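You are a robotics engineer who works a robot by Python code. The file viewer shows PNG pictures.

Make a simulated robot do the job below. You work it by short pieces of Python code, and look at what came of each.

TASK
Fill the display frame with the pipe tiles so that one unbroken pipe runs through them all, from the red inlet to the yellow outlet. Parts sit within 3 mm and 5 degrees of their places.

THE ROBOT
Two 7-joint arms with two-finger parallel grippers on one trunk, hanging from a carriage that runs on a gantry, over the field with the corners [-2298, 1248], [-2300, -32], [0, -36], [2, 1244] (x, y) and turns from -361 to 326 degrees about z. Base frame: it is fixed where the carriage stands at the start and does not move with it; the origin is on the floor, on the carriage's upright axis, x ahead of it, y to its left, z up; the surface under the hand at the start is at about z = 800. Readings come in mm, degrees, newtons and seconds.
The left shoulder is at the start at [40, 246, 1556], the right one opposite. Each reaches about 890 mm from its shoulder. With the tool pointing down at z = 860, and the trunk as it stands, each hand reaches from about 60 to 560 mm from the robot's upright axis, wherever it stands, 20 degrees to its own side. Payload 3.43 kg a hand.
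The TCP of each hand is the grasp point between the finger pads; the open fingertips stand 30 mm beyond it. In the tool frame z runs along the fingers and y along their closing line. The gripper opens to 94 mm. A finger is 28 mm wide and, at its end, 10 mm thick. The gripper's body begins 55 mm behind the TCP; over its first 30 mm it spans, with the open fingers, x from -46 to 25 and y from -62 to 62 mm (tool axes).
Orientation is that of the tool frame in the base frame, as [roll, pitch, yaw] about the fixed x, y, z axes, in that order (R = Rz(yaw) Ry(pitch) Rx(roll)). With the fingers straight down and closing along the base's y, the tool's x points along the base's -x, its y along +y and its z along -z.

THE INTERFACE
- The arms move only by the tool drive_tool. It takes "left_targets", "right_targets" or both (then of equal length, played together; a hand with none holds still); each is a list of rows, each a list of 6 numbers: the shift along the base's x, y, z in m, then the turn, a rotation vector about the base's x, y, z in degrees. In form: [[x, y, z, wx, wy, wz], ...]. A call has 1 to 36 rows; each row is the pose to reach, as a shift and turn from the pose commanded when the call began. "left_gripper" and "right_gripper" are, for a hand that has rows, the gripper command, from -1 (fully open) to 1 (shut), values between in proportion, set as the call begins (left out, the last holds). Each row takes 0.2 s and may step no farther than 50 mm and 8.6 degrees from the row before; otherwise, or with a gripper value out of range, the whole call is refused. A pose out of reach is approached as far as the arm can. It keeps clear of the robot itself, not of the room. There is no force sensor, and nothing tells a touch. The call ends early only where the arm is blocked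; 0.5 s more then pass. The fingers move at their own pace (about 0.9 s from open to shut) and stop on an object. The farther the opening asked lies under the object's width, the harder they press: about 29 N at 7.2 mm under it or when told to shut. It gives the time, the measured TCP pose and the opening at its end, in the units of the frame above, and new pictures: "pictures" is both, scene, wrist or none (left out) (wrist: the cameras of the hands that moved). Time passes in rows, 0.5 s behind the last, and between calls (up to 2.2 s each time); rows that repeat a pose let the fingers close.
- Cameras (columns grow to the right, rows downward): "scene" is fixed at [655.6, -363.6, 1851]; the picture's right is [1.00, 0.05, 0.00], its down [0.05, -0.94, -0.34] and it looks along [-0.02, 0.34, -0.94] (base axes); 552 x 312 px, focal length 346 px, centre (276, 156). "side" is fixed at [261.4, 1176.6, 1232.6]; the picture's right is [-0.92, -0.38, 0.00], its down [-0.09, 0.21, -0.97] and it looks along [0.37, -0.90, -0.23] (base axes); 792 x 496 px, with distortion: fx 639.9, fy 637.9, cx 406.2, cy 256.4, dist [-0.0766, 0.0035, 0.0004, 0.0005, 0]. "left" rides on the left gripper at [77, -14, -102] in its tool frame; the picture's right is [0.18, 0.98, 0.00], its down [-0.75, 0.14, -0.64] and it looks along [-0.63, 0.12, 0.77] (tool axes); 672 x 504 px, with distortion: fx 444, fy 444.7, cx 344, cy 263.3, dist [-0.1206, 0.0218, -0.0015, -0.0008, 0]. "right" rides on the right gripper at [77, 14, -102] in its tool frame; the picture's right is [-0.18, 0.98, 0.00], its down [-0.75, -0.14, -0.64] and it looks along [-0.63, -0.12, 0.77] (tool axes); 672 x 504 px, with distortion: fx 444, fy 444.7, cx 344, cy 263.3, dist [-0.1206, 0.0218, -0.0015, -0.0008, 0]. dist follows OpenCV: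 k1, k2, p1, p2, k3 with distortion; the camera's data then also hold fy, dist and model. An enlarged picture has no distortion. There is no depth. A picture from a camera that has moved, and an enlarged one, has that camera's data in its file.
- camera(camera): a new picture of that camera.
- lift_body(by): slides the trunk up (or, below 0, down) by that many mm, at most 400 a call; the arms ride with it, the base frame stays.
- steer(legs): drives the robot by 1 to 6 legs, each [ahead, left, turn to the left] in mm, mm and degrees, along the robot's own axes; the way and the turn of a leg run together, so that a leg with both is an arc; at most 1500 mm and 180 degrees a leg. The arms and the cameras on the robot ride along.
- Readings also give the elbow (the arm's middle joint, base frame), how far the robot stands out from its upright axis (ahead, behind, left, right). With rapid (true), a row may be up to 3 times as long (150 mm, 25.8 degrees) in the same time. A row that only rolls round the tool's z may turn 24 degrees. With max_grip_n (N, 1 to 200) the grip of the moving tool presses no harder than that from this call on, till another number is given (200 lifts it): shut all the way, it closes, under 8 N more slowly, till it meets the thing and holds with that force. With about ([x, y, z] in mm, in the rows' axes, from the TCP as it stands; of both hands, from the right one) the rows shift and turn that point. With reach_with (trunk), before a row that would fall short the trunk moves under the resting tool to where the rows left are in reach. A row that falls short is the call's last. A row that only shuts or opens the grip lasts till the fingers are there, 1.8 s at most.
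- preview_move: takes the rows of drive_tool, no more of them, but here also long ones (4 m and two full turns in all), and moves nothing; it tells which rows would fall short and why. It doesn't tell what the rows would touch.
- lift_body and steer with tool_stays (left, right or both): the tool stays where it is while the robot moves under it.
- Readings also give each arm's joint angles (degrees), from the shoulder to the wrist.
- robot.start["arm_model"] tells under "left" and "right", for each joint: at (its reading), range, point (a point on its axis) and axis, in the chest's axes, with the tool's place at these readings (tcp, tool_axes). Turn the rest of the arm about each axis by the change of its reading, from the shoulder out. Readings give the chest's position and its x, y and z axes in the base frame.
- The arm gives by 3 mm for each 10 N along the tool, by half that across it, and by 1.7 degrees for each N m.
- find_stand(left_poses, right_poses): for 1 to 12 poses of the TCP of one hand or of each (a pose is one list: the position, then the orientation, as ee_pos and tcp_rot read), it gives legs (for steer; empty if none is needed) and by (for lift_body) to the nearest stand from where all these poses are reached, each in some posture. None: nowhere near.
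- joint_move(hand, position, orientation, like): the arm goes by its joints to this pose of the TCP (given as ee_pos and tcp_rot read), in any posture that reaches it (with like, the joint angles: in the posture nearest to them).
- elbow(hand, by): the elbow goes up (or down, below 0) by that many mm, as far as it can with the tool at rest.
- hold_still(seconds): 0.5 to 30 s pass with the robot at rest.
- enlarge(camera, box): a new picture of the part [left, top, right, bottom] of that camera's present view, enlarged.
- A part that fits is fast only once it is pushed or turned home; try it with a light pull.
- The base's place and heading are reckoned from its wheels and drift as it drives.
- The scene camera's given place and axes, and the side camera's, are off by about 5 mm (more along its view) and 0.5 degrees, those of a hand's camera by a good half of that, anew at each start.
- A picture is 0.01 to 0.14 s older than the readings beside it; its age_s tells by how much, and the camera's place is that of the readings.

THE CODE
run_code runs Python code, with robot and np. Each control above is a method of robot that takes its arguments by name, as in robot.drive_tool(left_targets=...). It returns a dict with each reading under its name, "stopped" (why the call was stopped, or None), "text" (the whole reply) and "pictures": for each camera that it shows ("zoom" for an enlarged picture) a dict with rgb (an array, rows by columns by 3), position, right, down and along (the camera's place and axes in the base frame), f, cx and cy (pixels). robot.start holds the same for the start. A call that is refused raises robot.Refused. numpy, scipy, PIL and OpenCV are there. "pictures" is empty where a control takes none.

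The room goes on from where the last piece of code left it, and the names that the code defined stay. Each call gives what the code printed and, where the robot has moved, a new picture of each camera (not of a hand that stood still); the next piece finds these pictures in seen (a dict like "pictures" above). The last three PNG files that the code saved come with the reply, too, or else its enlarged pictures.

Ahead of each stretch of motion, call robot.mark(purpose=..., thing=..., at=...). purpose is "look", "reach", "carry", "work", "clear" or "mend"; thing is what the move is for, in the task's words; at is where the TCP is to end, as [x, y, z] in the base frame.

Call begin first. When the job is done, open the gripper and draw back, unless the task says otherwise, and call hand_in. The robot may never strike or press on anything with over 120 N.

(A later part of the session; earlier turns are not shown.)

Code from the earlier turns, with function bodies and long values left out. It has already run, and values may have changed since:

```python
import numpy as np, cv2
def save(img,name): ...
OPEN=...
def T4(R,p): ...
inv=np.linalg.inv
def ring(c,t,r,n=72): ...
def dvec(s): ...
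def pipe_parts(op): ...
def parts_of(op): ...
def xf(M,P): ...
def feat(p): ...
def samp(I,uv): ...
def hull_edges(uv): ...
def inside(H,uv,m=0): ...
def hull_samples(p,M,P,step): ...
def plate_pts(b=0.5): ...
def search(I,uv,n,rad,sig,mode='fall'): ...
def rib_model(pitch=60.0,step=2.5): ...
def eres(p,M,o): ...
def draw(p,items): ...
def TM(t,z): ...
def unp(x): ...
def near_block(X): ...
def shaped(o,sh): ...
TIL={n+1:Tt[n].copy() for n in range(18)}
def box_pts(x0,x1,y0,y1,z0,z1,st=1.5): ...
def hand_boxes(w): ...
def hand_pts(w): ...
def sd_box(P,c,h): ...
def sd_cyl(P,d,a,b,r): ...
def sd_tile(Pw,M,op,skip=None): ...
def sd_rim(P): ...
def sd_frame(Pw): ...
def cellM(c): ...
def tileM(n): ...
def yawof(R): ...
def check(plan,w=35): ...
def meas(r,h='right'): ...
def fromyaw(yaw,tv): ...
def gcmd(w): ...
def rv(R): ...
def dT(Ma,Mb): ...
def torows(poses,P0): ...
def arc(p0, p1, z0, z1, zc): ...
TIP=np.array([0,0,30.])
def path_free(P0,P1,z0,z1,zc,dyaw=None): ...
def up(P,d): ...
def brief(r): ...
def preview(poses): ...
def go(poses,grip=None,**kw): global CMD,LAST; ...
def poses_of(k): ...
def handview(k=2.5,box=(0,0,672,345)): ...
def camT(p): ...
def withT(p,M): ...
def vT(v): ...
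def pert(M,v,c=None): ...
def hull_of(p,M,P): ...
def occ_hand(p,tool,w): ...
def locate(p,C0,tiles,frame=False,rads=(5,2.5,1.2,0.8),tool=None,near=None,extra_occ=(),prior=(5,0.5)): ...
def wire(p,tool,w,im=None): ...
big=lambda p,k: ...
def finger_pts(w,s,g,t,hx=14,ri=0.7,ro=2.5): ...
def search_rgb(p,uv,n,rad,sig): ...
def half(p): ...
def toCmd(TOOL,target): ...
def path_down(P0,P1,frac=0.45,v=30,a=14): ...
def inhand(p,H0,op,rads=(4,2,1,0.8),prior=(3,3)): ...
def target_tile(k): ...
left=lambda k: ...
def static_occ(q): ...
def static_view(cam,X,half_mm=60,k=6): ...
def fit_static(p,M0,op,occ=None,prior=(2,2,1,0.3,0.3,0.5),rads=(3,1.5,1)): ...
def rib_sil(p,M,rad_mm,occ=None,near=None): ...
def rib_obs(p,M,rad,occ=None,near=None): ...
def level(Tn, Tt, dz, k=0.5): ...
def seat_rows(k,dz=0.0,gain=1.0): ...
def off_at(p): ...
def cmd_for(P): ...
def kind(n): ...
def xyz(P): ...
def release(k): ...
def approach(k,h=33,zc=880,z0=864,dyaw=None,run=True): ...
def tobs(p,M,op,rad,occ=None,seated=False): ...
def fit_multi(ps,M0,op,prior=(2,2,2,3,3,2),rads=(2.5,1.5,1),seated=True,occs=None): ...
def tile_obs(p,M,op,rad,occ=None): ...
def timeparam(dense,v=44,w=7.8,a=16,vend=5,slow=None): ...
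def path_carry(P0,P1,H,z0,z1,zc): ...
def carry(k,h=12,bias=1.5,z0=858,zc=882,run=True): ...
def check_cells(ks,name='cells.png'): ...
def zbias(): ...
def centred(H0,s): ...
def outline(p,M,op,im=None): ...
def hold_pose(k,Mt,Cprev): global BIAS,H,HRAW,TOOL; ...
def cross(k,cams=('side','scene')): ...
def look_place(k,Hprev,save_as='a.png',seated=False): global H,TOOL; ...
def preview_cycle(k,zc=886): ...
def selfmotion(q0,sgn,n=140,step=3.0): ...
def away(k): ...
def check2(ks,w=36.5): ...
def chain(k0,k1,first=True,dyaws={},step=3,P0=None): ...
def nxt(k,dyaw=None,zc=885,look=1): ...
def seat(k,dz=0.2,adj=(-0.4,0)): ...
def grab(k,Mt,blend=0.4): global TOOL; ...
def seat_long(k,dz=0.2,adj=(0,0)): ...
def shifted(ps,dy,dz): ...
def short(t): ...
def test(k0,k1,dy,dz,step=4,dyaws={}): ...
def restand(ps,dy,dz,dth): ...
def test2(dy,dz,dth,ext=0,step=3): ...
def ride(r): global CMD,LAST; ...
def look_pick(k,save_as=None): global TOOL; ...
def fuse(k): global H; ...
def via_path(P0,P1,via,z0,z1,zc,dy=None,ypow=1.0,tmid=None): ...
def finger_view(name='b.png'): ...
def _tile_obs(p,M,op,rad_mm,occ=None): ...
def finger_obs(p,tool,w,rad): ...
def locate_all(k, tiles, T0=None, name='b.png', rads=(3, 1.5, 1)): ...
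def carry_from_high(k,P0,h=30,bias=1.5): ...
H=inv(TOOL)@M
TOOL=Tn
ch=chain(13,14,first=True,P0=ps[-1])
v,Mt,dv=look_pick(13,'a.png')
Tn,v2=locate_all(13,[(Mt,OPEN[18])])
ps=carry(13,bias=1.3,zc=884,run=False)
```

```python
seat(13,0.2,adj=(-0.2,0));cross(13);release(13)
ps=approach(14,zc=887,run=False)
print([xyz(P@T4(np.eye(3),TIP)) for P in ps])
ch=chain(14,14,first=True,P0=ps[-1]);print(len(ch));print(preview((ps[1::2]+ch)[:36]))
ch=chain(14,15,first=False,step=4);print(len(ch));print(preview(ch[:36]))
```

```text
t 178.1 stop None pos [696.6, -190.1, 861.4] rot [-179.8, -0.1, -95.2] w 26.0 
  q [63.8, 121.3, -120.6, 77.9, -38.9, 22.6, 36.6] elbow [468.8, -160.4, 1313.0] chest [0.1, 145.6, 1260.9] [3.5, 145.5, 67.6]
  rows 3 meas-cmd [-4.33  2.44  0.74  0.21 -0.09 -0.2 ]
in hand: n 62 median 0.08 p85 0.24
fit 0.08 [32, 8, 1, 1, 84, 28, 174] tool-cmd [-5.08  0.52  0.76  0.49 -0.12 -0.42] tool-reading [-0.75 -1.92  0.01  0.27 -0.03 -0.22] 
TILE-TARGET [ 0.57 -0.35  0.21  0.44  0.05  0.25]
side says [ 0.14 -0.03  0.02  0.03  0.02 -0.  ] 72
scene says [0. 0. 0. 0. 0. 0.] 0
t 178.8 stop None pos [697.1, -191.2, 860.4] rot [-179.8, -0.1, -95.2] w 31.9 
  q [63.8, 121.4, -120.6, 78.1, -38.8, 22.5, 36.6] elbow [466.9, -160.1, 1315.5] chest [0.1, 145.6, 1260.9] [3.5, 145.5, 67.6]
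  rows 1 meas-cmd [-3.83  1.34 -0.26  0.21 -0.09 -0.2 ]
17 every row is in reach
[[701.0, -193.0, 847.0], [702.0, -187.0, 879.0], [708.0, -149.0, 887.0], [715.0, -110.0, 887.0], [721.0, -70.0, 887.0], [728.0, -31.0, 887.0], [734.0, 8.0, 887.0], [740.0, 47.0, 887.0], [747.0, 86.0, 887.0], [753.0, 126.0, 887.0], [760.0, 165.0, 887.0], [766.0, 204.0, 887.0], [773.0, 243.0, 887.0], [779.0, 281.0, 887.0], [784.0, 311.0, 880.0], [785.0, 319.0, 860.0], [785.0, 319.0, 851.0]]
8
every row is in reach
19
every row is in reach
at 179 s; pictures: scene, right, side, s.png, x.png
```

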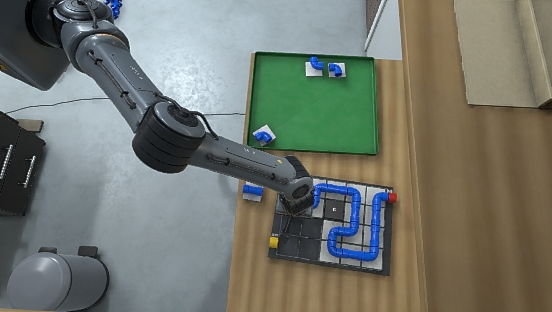

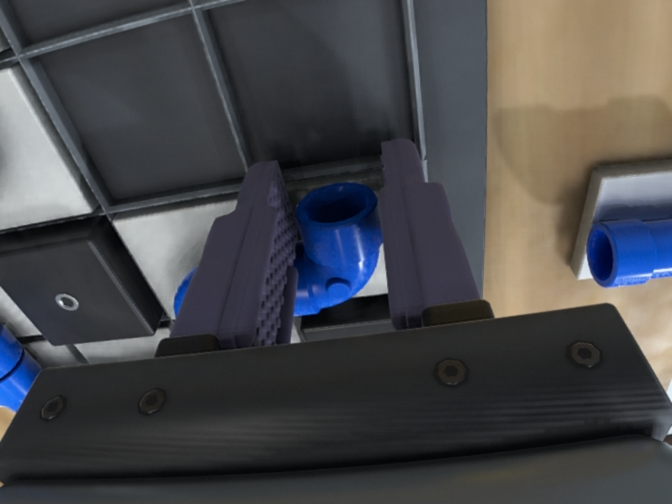

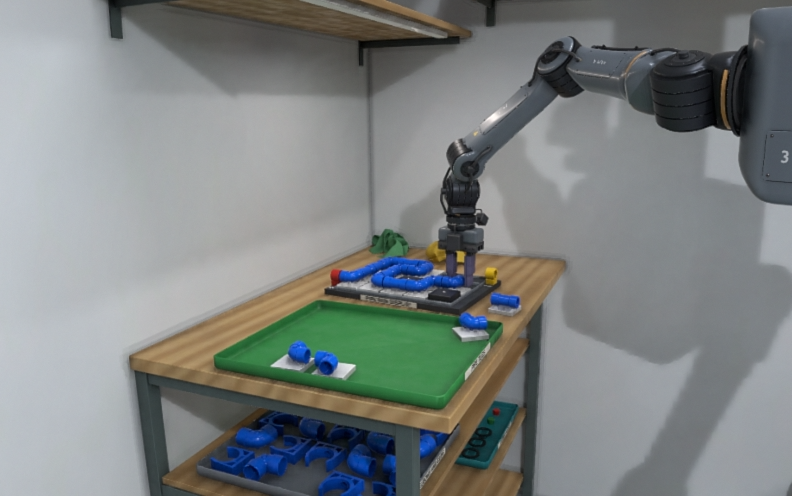

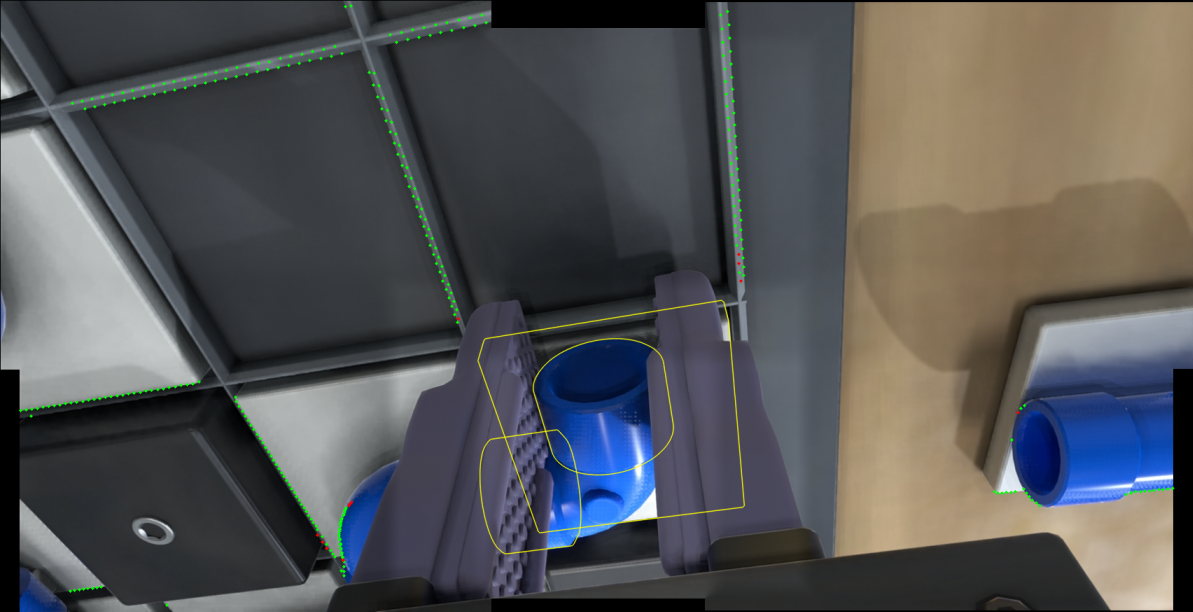

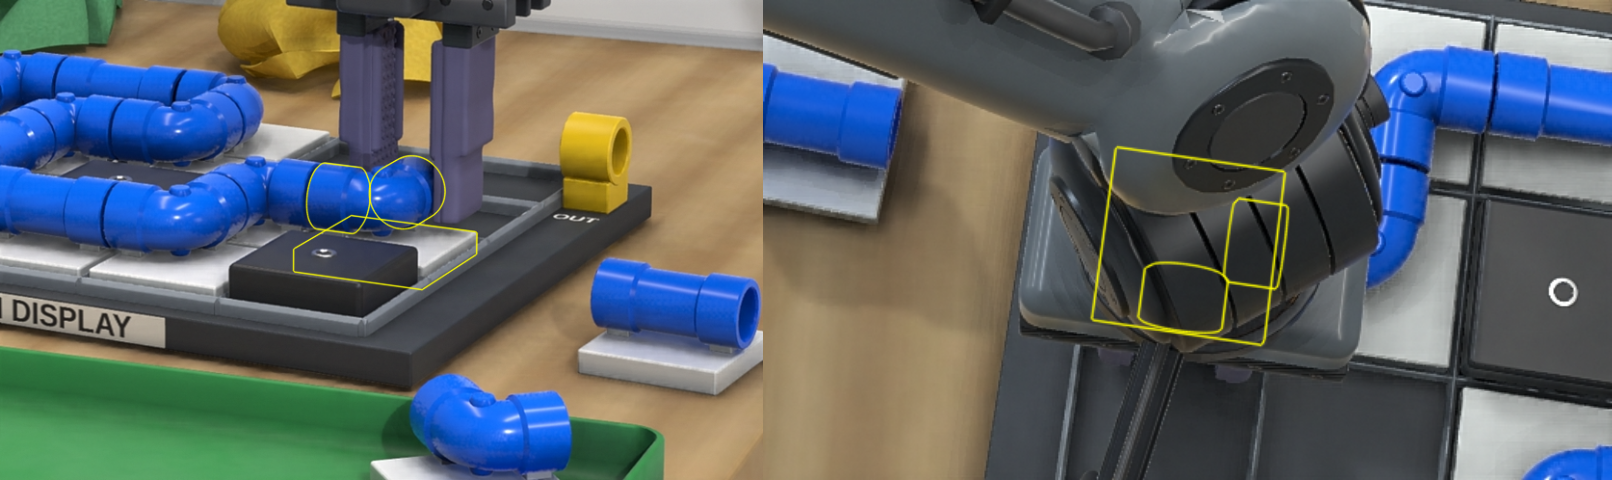

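```python
approach(14,zc=887,z0=868);v,Mt,dv=look_pick(14,'a.png');m=check_cells([12,13]);Tn,v2=locate_all(14,[(Mt,OPEN[3]),(tileM(4),OPEN[4])]);print(dT(TOOL,Tn))
```

```text
17 every row is in reach
t 182.7 stop None pos [781.3, 320.1, 879.2] rot [180.0, 0.4, 3.8] w 31.9 
  q [69.5, 64.0, -77.9, 45.3, -79.4, -1.4, -46.0] elbow [572.8, 131.4, 1200.5] chest [0.3, 144.8, 1258.2] [3.5, 145.5, 67.6]
  rows 17 meas-cmd [-3.93  0.96 -1.54 -0.03  0.4  -0.49]
fit 0.09 308 tool-cmd [-4.69 -0.65 -0.35  0.15  0.45 -0.65] tool-reading [-0.75 -1.61  1.19  0.18  0.05 -0.15] 
tile vs map [ 0.01 -0.07 -0.    0.   -0.    0.39] 130 tool-target [ 0.25 -0.82 31.93  0.15  0.45 -0.65]
cell (1, 1) dx dy dz [-0.18 -0.26  0.25] rot [-1.46  0.13 -0.26] [180, 53] 0.15
cell (0, 1) dx dy dz [ 0.13 -0.62 -0.07] rot [ 0.02 -0.05  0.04] [244, 95] 0.11
tool-reading [-0.54 -1.47  1.2   0.07  0.25 -0.2 ] tool-cmd [-4.47 -0.51 -0.34  0.05  0.65 -0.69] [128, 65] [127, 175] res 0.11
[ 0.21  0.14  0.01 -0.11  0.2  -0.05]
at 183 s; pictures: scene, right, side, a.png, cells.png, b.png
```

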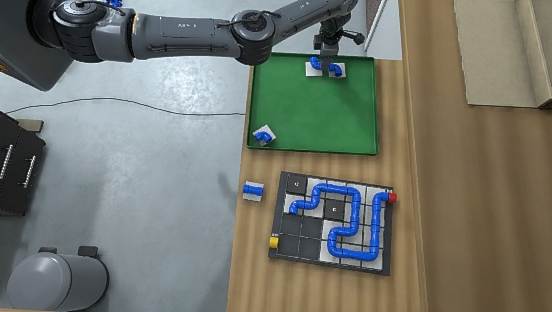

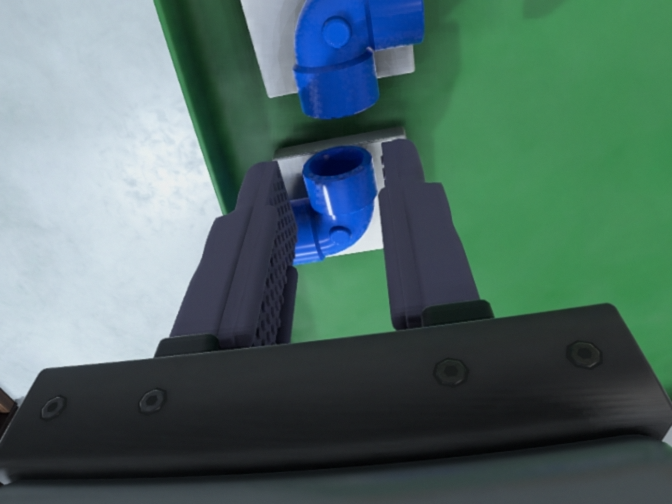

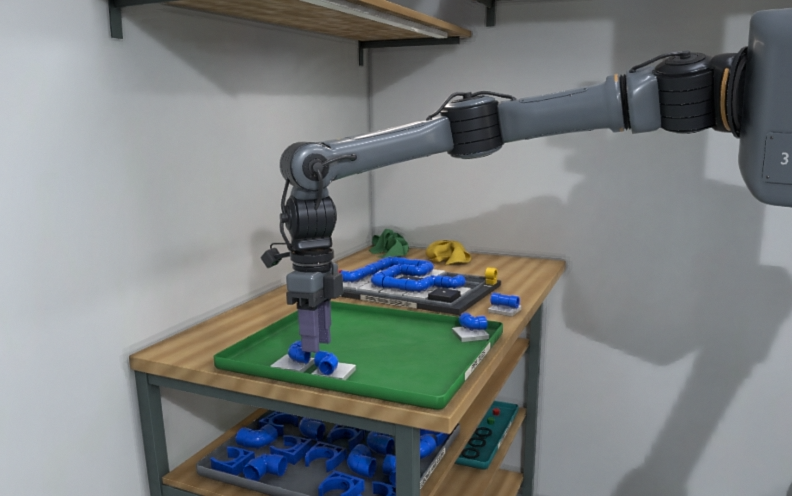

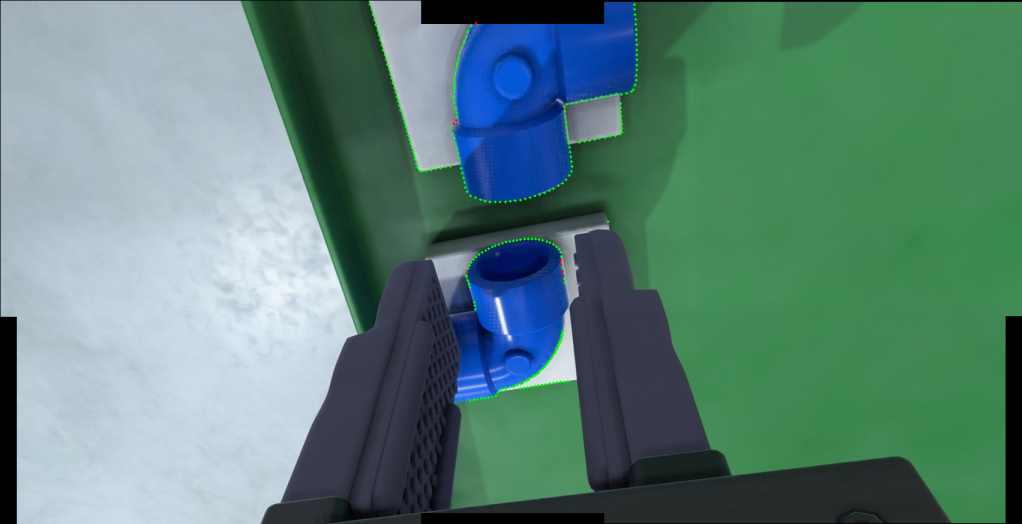

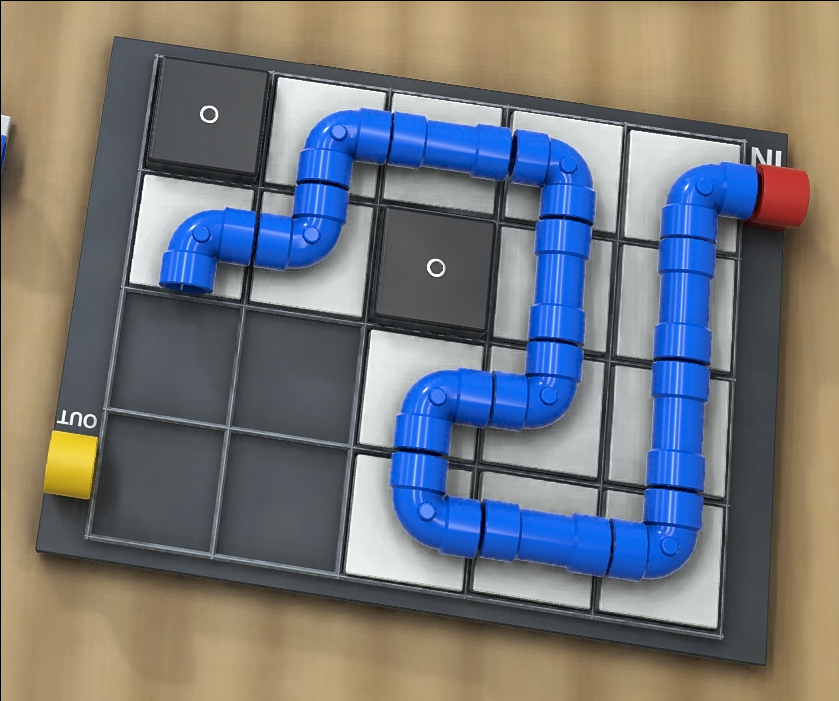

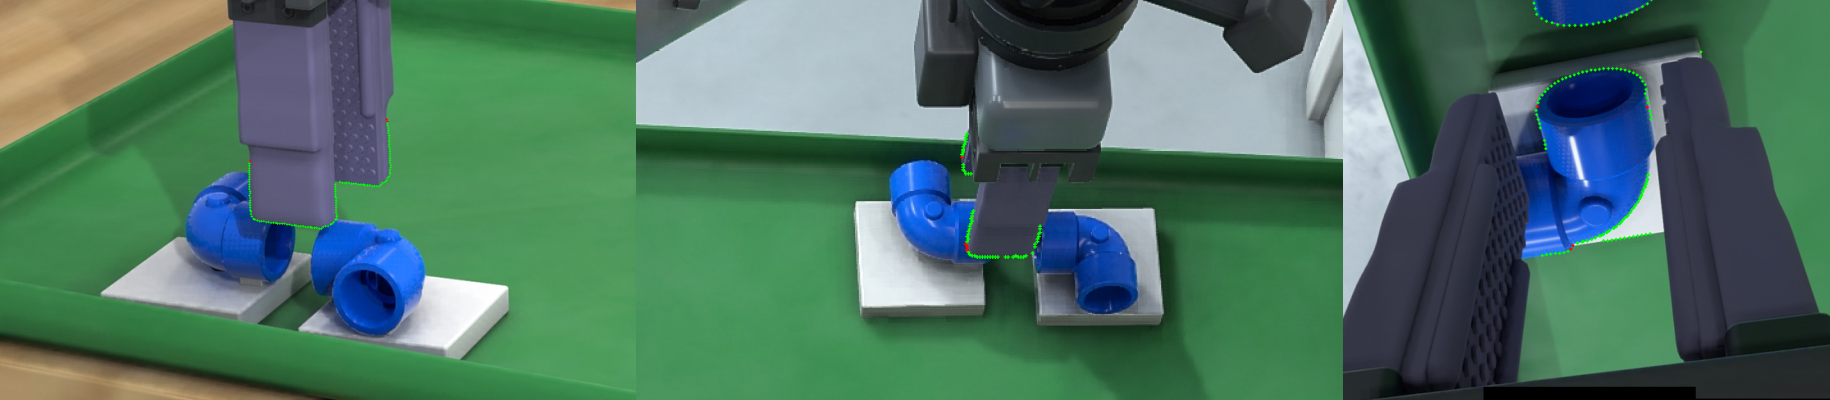

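```python
grab(14,Mt)
v=carry(14,bias=1.3,zc=886);cross(14)
```

```text
t 183.6 stop None pos [782.1, 320.8, 847.9] rot [179.9, -0.1, 4.8] w 31.9 
  q [66.2, 61.8, -78.6, 42.5, -75.2, -0.4, -47.6] elbow [571.6, 141.3, 1186.9] chest [0.2, 144.9, 1258.1] [3.5, 145.5, 67.6]
  rows 3 meas-cmd [-2.98  1.03 -1.18  0.06  0.34 -0.53]
fit 0.07 271 tool-cmd [-4.92  0.4  -0.45  0.55  0.37 -0.7 ] tool-reading [-1.94 -0.64  0.73  0.49  0.02 -0.17] 
tile vs map [ 0.04 -0.06  0.    0.   -0.    0.17] 84 tool-target [-0.13  0.85  0.17  0.4  -0.09  0.33]
t 184.4 stop None pos [782.3, 320.9, 848.2] rot [179.9, -0.2, 4.8] w 26.2 
  q [66.3, 61.8, -78.6, 42.5, -75.2, -0.4, -47.6] elbow [571.6, 141.3, 1186.9] chest [0.3, 144.9, 1258.1] [3.5, 145.5, 67.6]
  rows 1 meas-cmd [-2.78  1.13 -0.88  0.07  0.24 -0.53]
hand moved [0.19 0.14 0.34 0.01 0.01 0.02] 185
tile moved [-0.35  0.84  0.    0.   -0.   -0.03] vs centred [-0.27 -0.15  0.    0.   -0.    0.01] 41 res 0.13
20 every row is in reach
t 188.8 stop None pos [722.1, -227.0, 873.3] rot [-179.5, -0.1, -5.6] w 26.2 
  q [67.5, 118.6, -123.2, 65.5, -42.4, 29.9, -59.9] elbow [477.3, -154.9, 1296.9] chest [0.2, 144.8, 1258.7] [3.5, 145.5, 67.6]
  rows 20 meas-cmd [-6.06  0.58  1.65  0.1  -0.   -0.  ]
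in hand: n 60 median 0.14 p85 0.20
fit 0.13 [6, 6, 80, 93, 66, 246] tool-cmd [-6.8   0.21  1.03  0.06  0.14 -0.11] tool-reading [-0.74 -0.37 -0.62 -0.04  0.15 -0.1 ] 
TILE-TARGET [-1.3  -1.72 11.9   0.06  0.14 -0.11]
side says [ 0.11  0.01  0.16  0.96 -0.03  0.78] 166
scene says [ 0.11 -0.16 -0.   -0.   -0.    0.42] 56
at 189 s; pictures: scene, right, side, g.png, a.png, x.png
```

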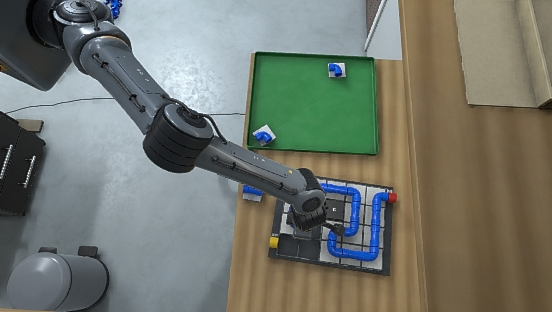

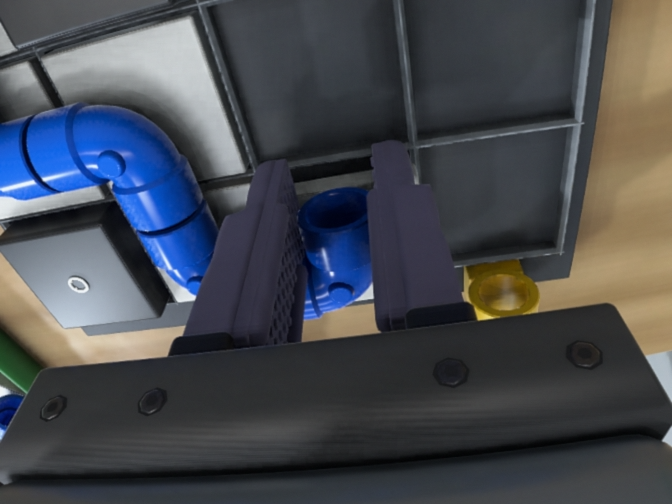

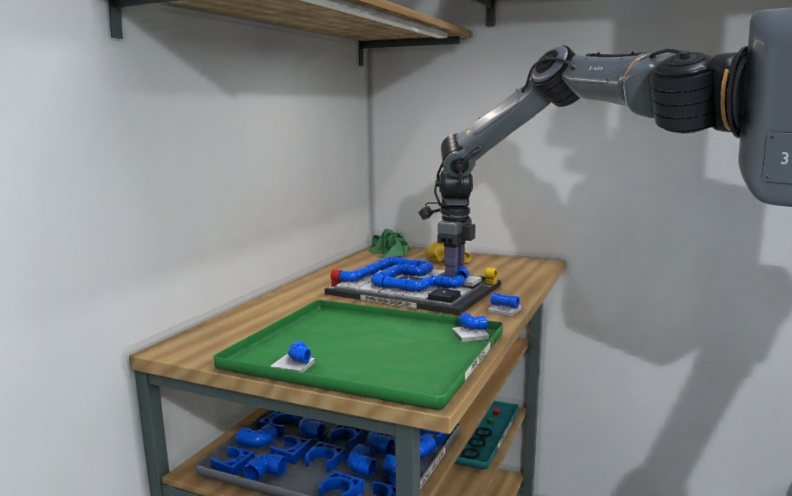

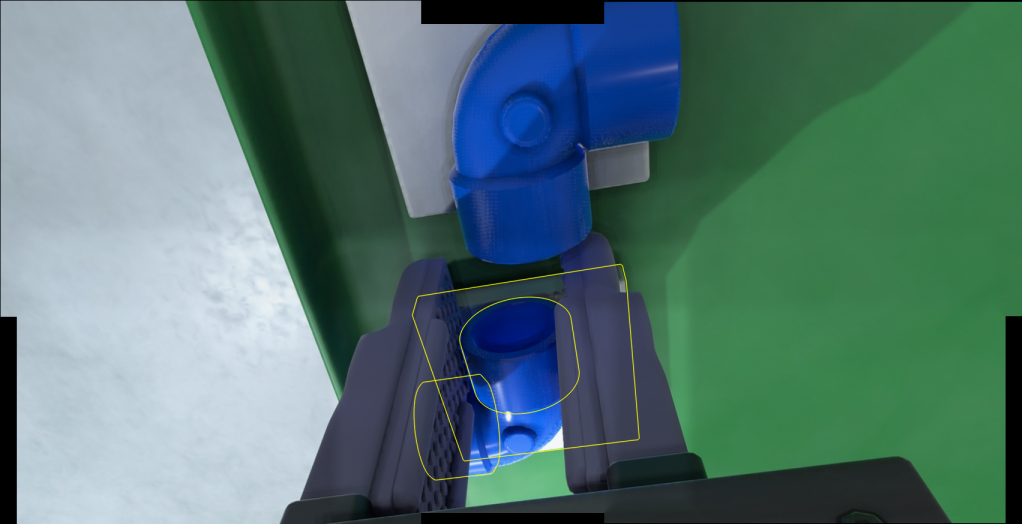

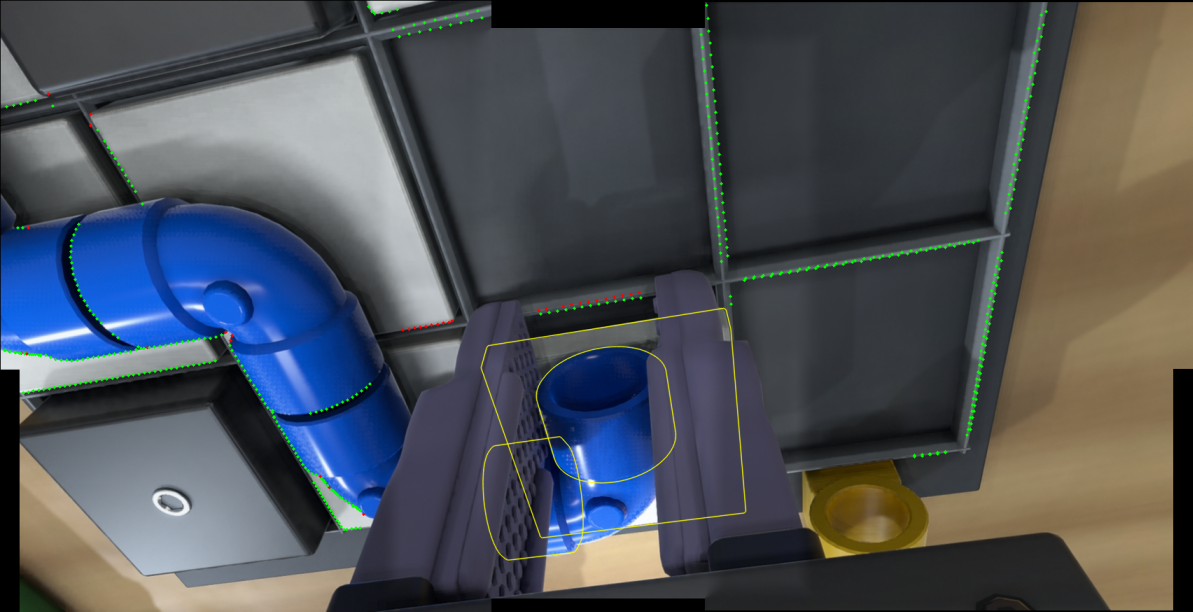

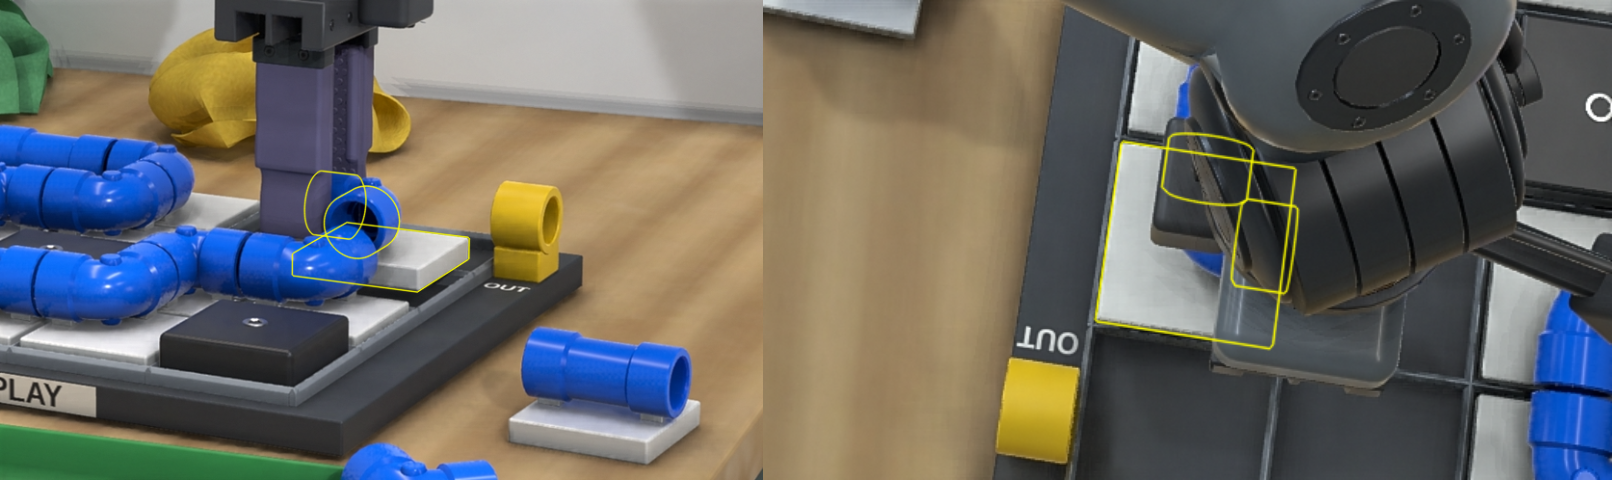

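```python
M=fuse(14);H=inv(TOOL)@M
try: seat(14,0.2,adj=(-0.2,0))
except AssertionError as e: print('ASSERT',e)
cross(14)
```

```text
fused shift [ 0.12 -0.17  0.11  0.91 -0.02  0.57] [167, 56] TILE-TARGET [-1.18 -1.88 12.    0.96  0.12  0.46]
t 189.7 stop None pos [723.5, -224.2, 859.8] rot [179.9, -0.1, -6.1] w 26.2 
  q [69.3, 117.4, -125.6, 64.8, -41.4, 29.1, -58.6] elbow [479.9, -149.8, 1290.5] chest [0.3, 144.8, 1258.7] [3.5, 145.5, 67.6]
  rows 3 meas-cmd [-5.59  1.46 -0.1  -0.02  0.11 -0.04]
in hand: n 57 median 0.20 p85 0.34
fit 0.11 [17, 55, 100, 54, 227] tool-cmd [-6.83  0.26  0.86 -0.02  0.13 -0.17] tool-reading [-1.25 -1.2   0.96 -0.    0.02 -0.13] 
TILE-TARGET [-0.23  0.04  0.02  0.41  0.05 -0.07]
side says [-0.01 -0.   -0.02 -0.01  0.01  0.01] 126
scene says [-0.05 -0.09 -0.   -0.   -0.   -0.04] 55
at 190 s; pictures: scene, right, side, s.png, x.png
```

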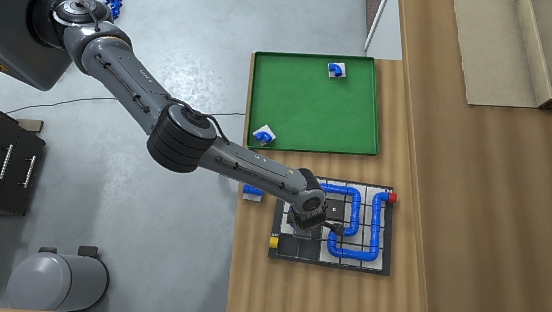

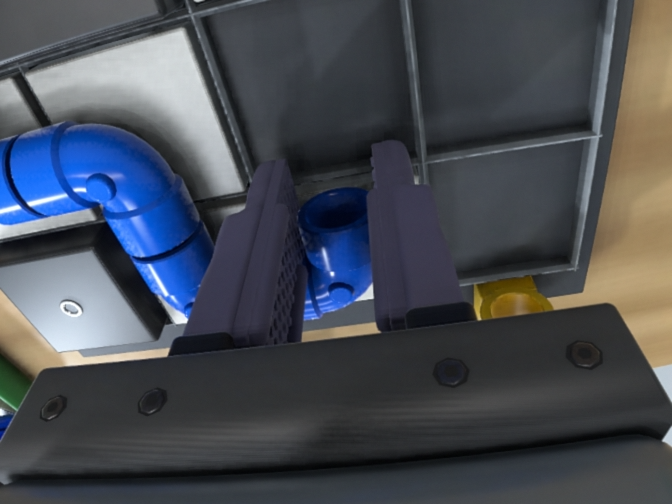

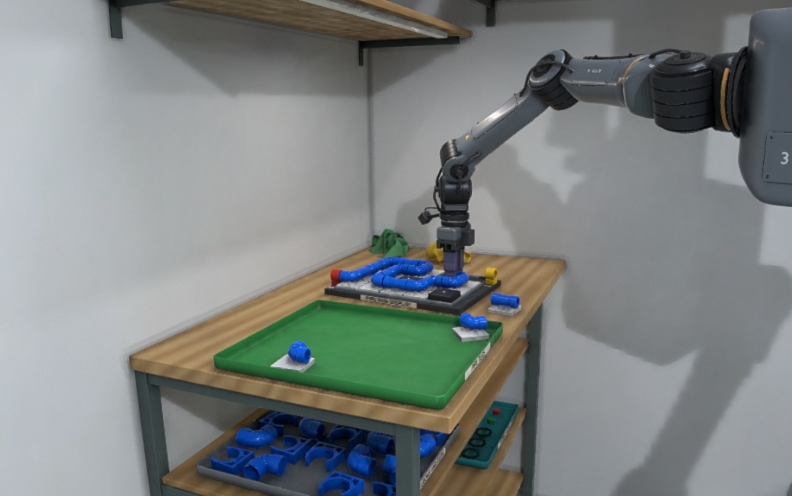

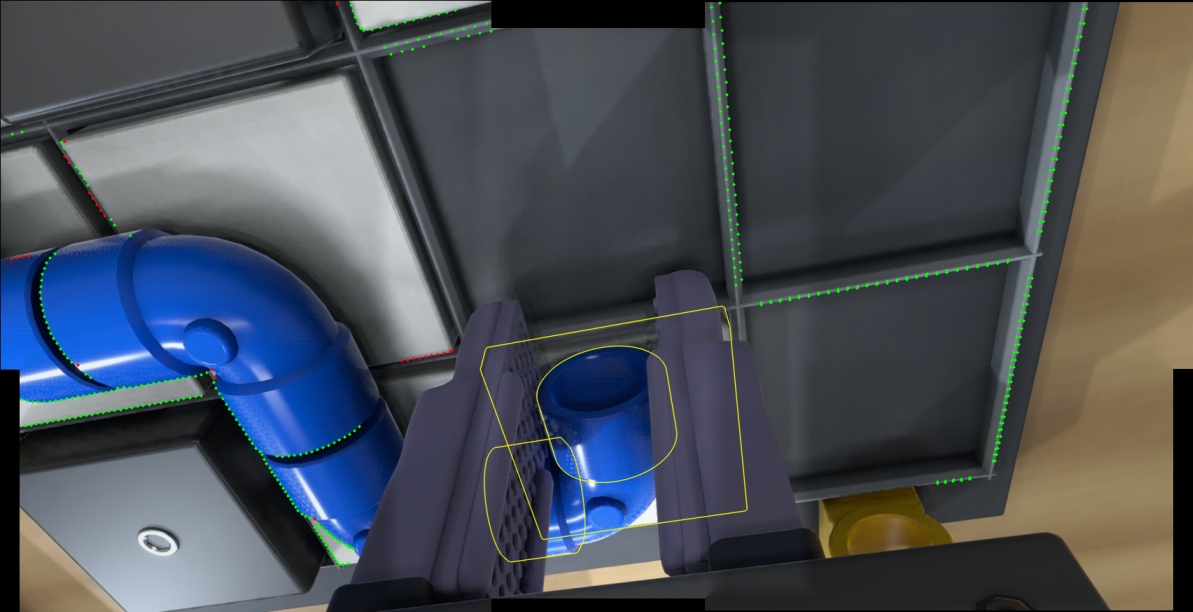

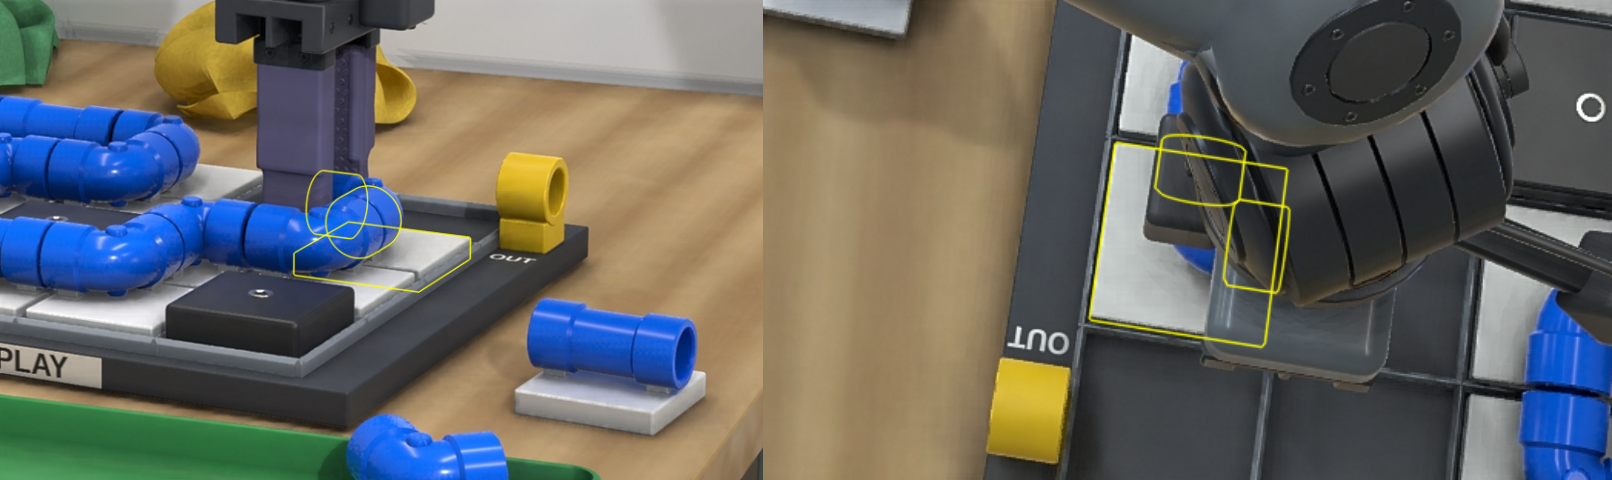

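```python
release(14)
ps=approach(15,zc=887,z0=868,run=False)
print([xyz(P@T4(np.eye(3),TIP)) for P in ps])
ch=chain(15,16,first=True,P0=ps[-1]);print(len(ch));print(preview((ps[1::2]+ch)[:36]))
print(TIL[13],np.round(tileM(13),2))
p=static_view('scene',tileM(13)[:3,3]);p2=static_view('side',tileM(13)[:3,3])
save(np.hstack([cv2.resize(q['rgb'],(int(q['rgb'].shape[1]*600/q['rgb'].shape[0]),600)) for q in (p,p2)]),'a.png')
```

```text
t 190.4 stop None pos [723.6, -224.1, 859.7] rot [179.9, -0.1, -6.1] w 31.9 
  q [69.2, 117.4, -125.6, 64.9, -41.3, 29.1, -58.6] elbow [482.1, -151.9, 1288.2] chest [0.3, 144.8, 1258.7] [3.5, 145.5, 67.6]
  rows 1 meas-cmd [-5.49  1.56 -0.2  -0.02  0.11 -0.04]
11 every row is in reach
[[729.0, -226.0, 846.0], [728.0, -222.0, 878.0], [713.0, -187.0, 887.0], [698.0, -151.0, 887.0], [682.0, -115.0, 887.0], [667.0, -79.0, 887.0], [652.0, -43.0, 887.0], [637.0, -8.0, 887.0], [625.0, 20.0, 883.0], [621.0, 31.0, 868.0], [621.0, 31.0, 858.0]]
20
every row is in reach
[594.39  58.9   36.92] [[  0.8   -0.6    0.   594.39]
 [  0.6    0.8    0.    58.9 ]
 [  0.     0.     1.   814.81]
 [  0.     0.     0.     1.  ]]
at 190 s; pictures: scene, right, side
```

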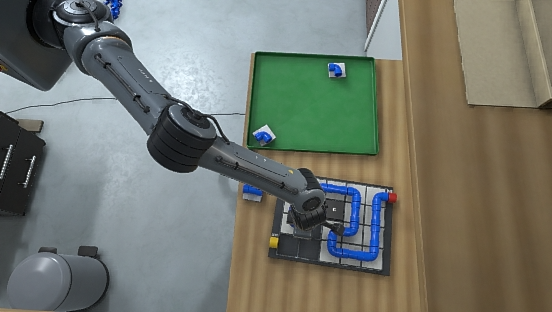

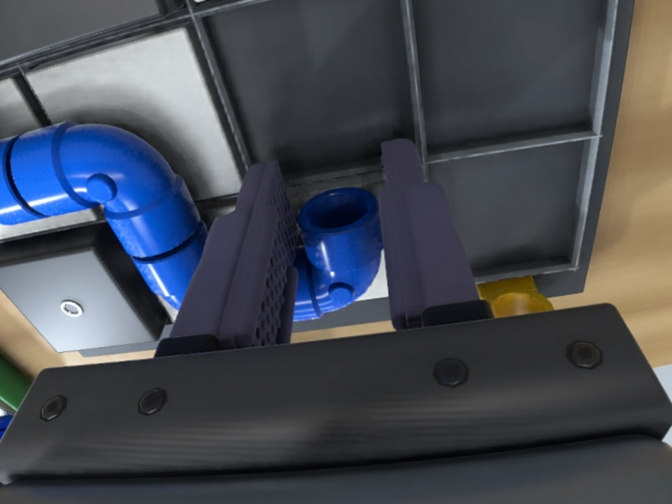

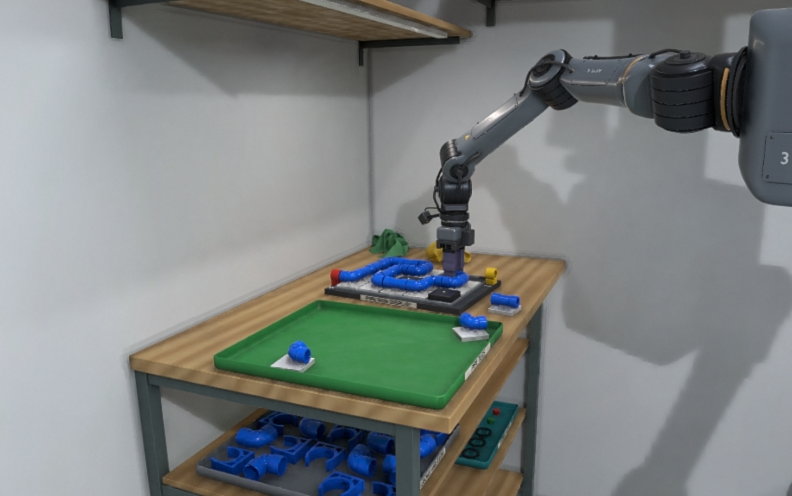

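```python
check2([15,16,17],w=32+4.5)
approach(15,zc=887,z0=868);v,Mt,dv=look_pick(15,'a.png');m=check_cells([13,14]);Tn,v2=locate_all(15,[(Mt,OPEN[13])]);print(dT(TOOL,Tn))
```

```text
15 13 (1, 2) ok plate 5.4 sock 2.4 nb 99.0 rim 1.9 | cell nb 2.4 frame 8.6 yaw 127 84 [ 1.  -0.1  0. ]
16 4 (1, 3) ok plate 3.6 sock 2.7 nb 99.0 rim 64.1 | cell nb 3.9 frame 6.9 yaw 94 -6 [-0.1 -1.   0. ]
17 17 (0, 3) ok plate 3.6 sock 12.1 nb 99.0 rim 103.0 | cell nb 5.4 frame 6.9 yaw -8 -6 [0. 0. 0.]
11 every row is in reach
t 193.1 stop None pos [609.0, 40.3, 886.5] rot [-179.8, -25.6, -53.4] w 31.9 
  q [53.6, 107.8, -91.2, 122.2, -72.5, -27.4, 48.3] elbow [523.4, -92.4, 1299.9] chest [0.3, 144.8, 1258.5] [3.5, 145.5, 67.6]
  rows 11 meas-cmd [-3.73 -0.9   1.19  0.43  0.1  -0.23]
fit 0.04 131 tool-cmd [-4.52 -0.79  2.35  0.3   0.   -0.05] tool-reading [-0.8   0.11  1.15 -0.13 -0.09  0.19] 
tile vs map [-0.   -0.01 -0.   -0.    0.    0.07] 130 tool-target [ 0.97 -1.4  34.38  0.3   0.   -0.05]
cell (0, 1) dx dy dz [ 0.16 -0.64 -0.19] rot [ 0.05 -0.11  0.07] [228, 34] 0.08
cell (0, 2) dx dy dz [-0.18  0.3  -0.91] rot [-1.61  0.27 -0.16] [215, 27] 0.07
tool-reading [-0.79 -0.07  0.32  0.18 -0.04  0.01] tool-cmd [-4.52 -0.96  1.51  0.6   0.05 -0.22] [138, 107] [127] res 0.08
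[ 0.01 -0.17 -0.83  0.31  0.05 -0.18]
at 193 s; pictures: scene, right, side, a.png, cells.png, b.png
```

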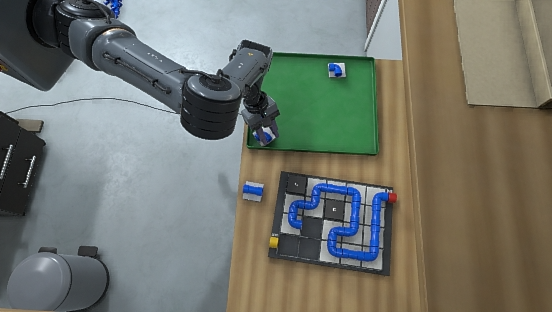

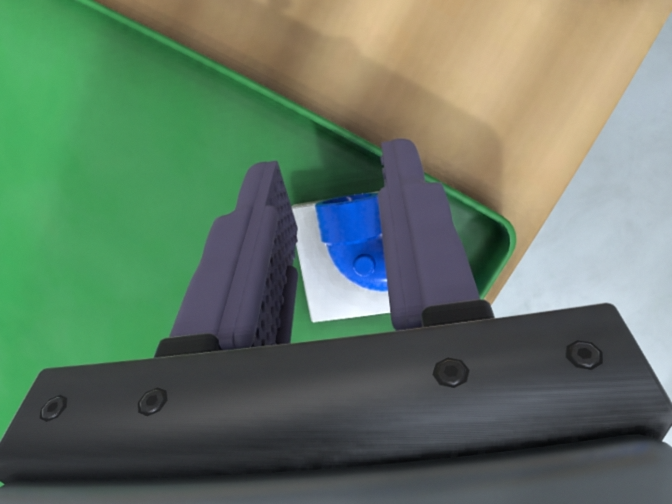

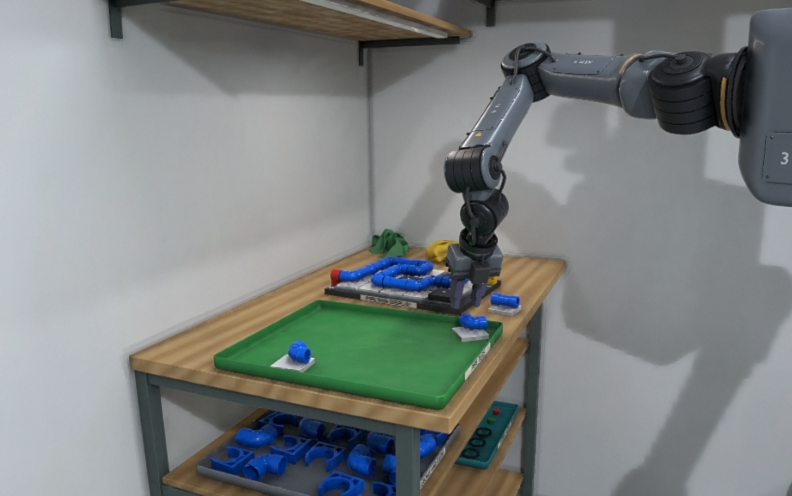

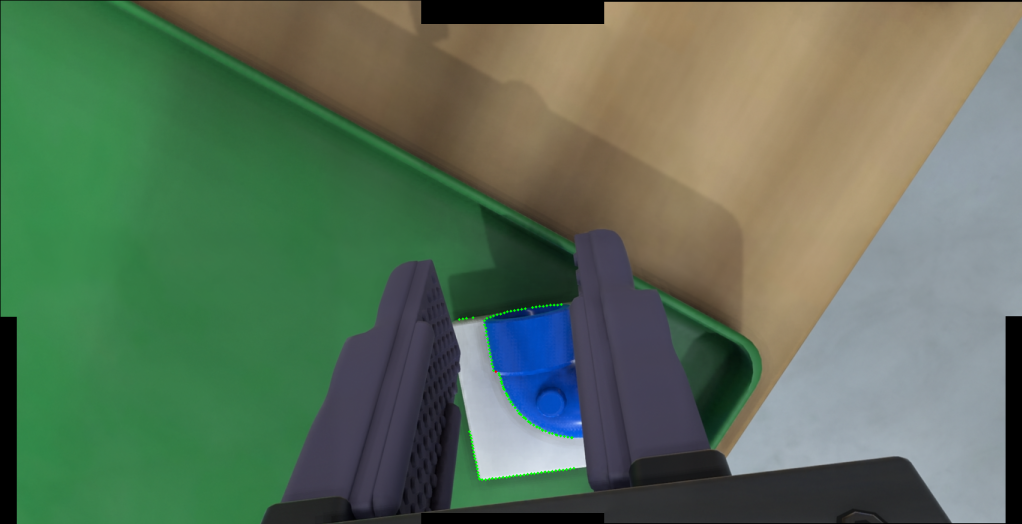

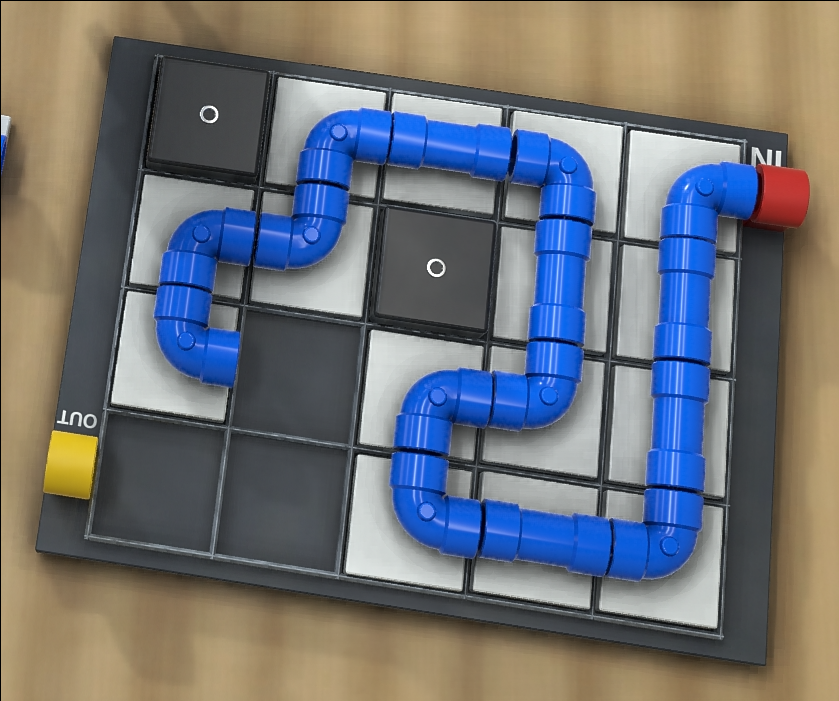

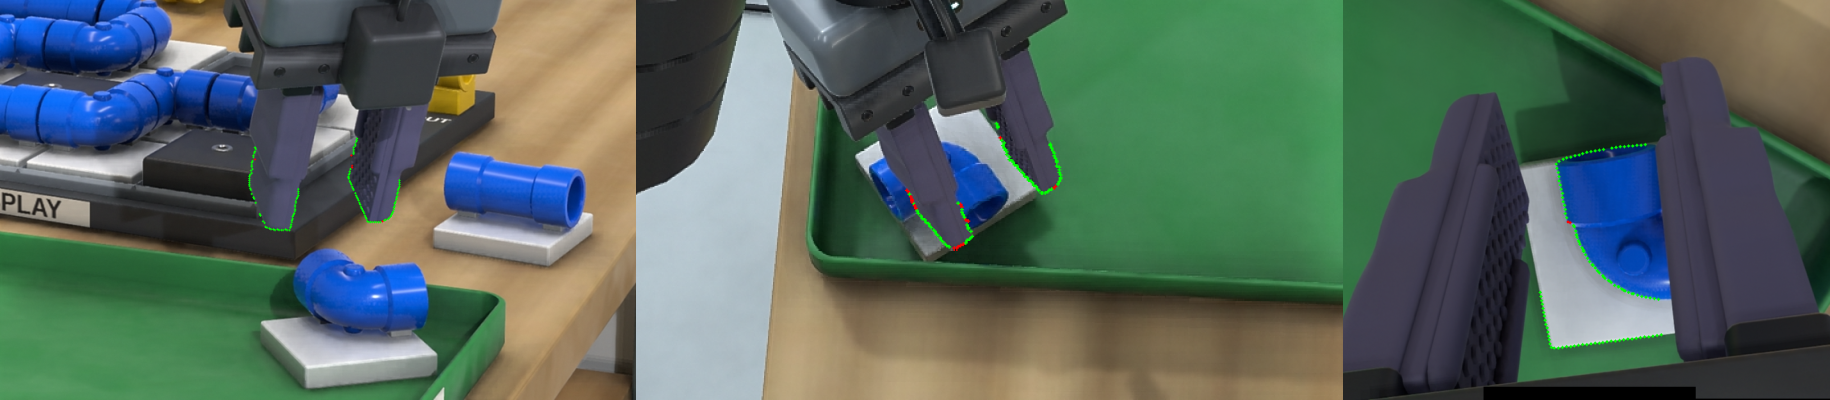

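```python
TOOL=Tn
grab(15,Mt)
print('rim',sd_rim(xf(TOOL,hand_pts(30))))
cross(15)
ps=carry(15,bias=1.3,zc=888,z0=862,run=False);print([xyz(P@H) for P in ps])
```

```text
t 194.0 stop None pos [607.1, 44.0, 853.2] rot [180.0, -26.2, -53.1] w 31.9 
  q [51.3, 103.4, -94.0, 118.8, -68.5, -29.6, 48.8] elbow [539.5, -75.4, 1287.5] chest [0.3, 144.9, 1258.5] [3.5, 145.5, 67.6]
  rows 3 meas-cmd [-5.06  1.85  0.05  0.45 -0.07 -0.31]
fit 0.05 82 tool-cmd [-5.18  1.06  1.99  0.3   0.1  -0.3 ] tool-reading [-0.12 -0.79  1.94 -0.14  0.17  0.01] 
tile vs map [-0.   -0.   -0.    0.   -0.    0.02] 82 tool-target [-0.26  1.41  1.86 -0.3   0.05 -0.  ]
t 194.7 stop None pos [607.1, 44.0, 853.2] rot [180.0, -26.1, -53.1] w 26.0 
  q [51.3, 103.4, -94.0, 118.8, -68.5, -29.5, 48.8] elbow [539.5, -75.4, 1287.5] chest [0.3, 144.8, 1258.5] [3.5, 145.5, 67.6]
  rows 1 meas-cmd [-5.06  1.85  0.05  0.53 -0.01 -0.31]
hand moved [0. 0. 0. 0. 0. 0.] 0
tile moved [ 0.19  0.29 -0.   -0.   -0.   -0.04] vs centred [-0.24 -0.03  0.   -0.   -0.    0.04] 60 res 0.05
rim 5.184807099407289
side says [ 0.07 -0.09 -0.01  0.47  0.12 -0.01] 147
scene says [-0.04  0.02 -0.    0.   -0.   -2.56] 53
15 every row is in reach
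[[600.0, 58.0, 829.0], [600.0, 58.0, 861.0], [612.0, 36.0, 887.0], [632.0, -1.0, 888.0], [653.0, -37.0, 888.0], [673.0, -74.0, 888.0], [693.0, -110.0, 888.0], [714.0, -147.0, 888.0], [734.0, -183.0, 888.0], [749.0, -210.0, 887.0], [759.0, -227.0, 879.0], [760.0, -229.0, 867.0], [760.0, -229.0, 857.0], [760.0, -229.0, 846.0], [760.0, -229.0, 838.0]]
at 195 s; pictures: scene, right, side, g.png, x.png
```

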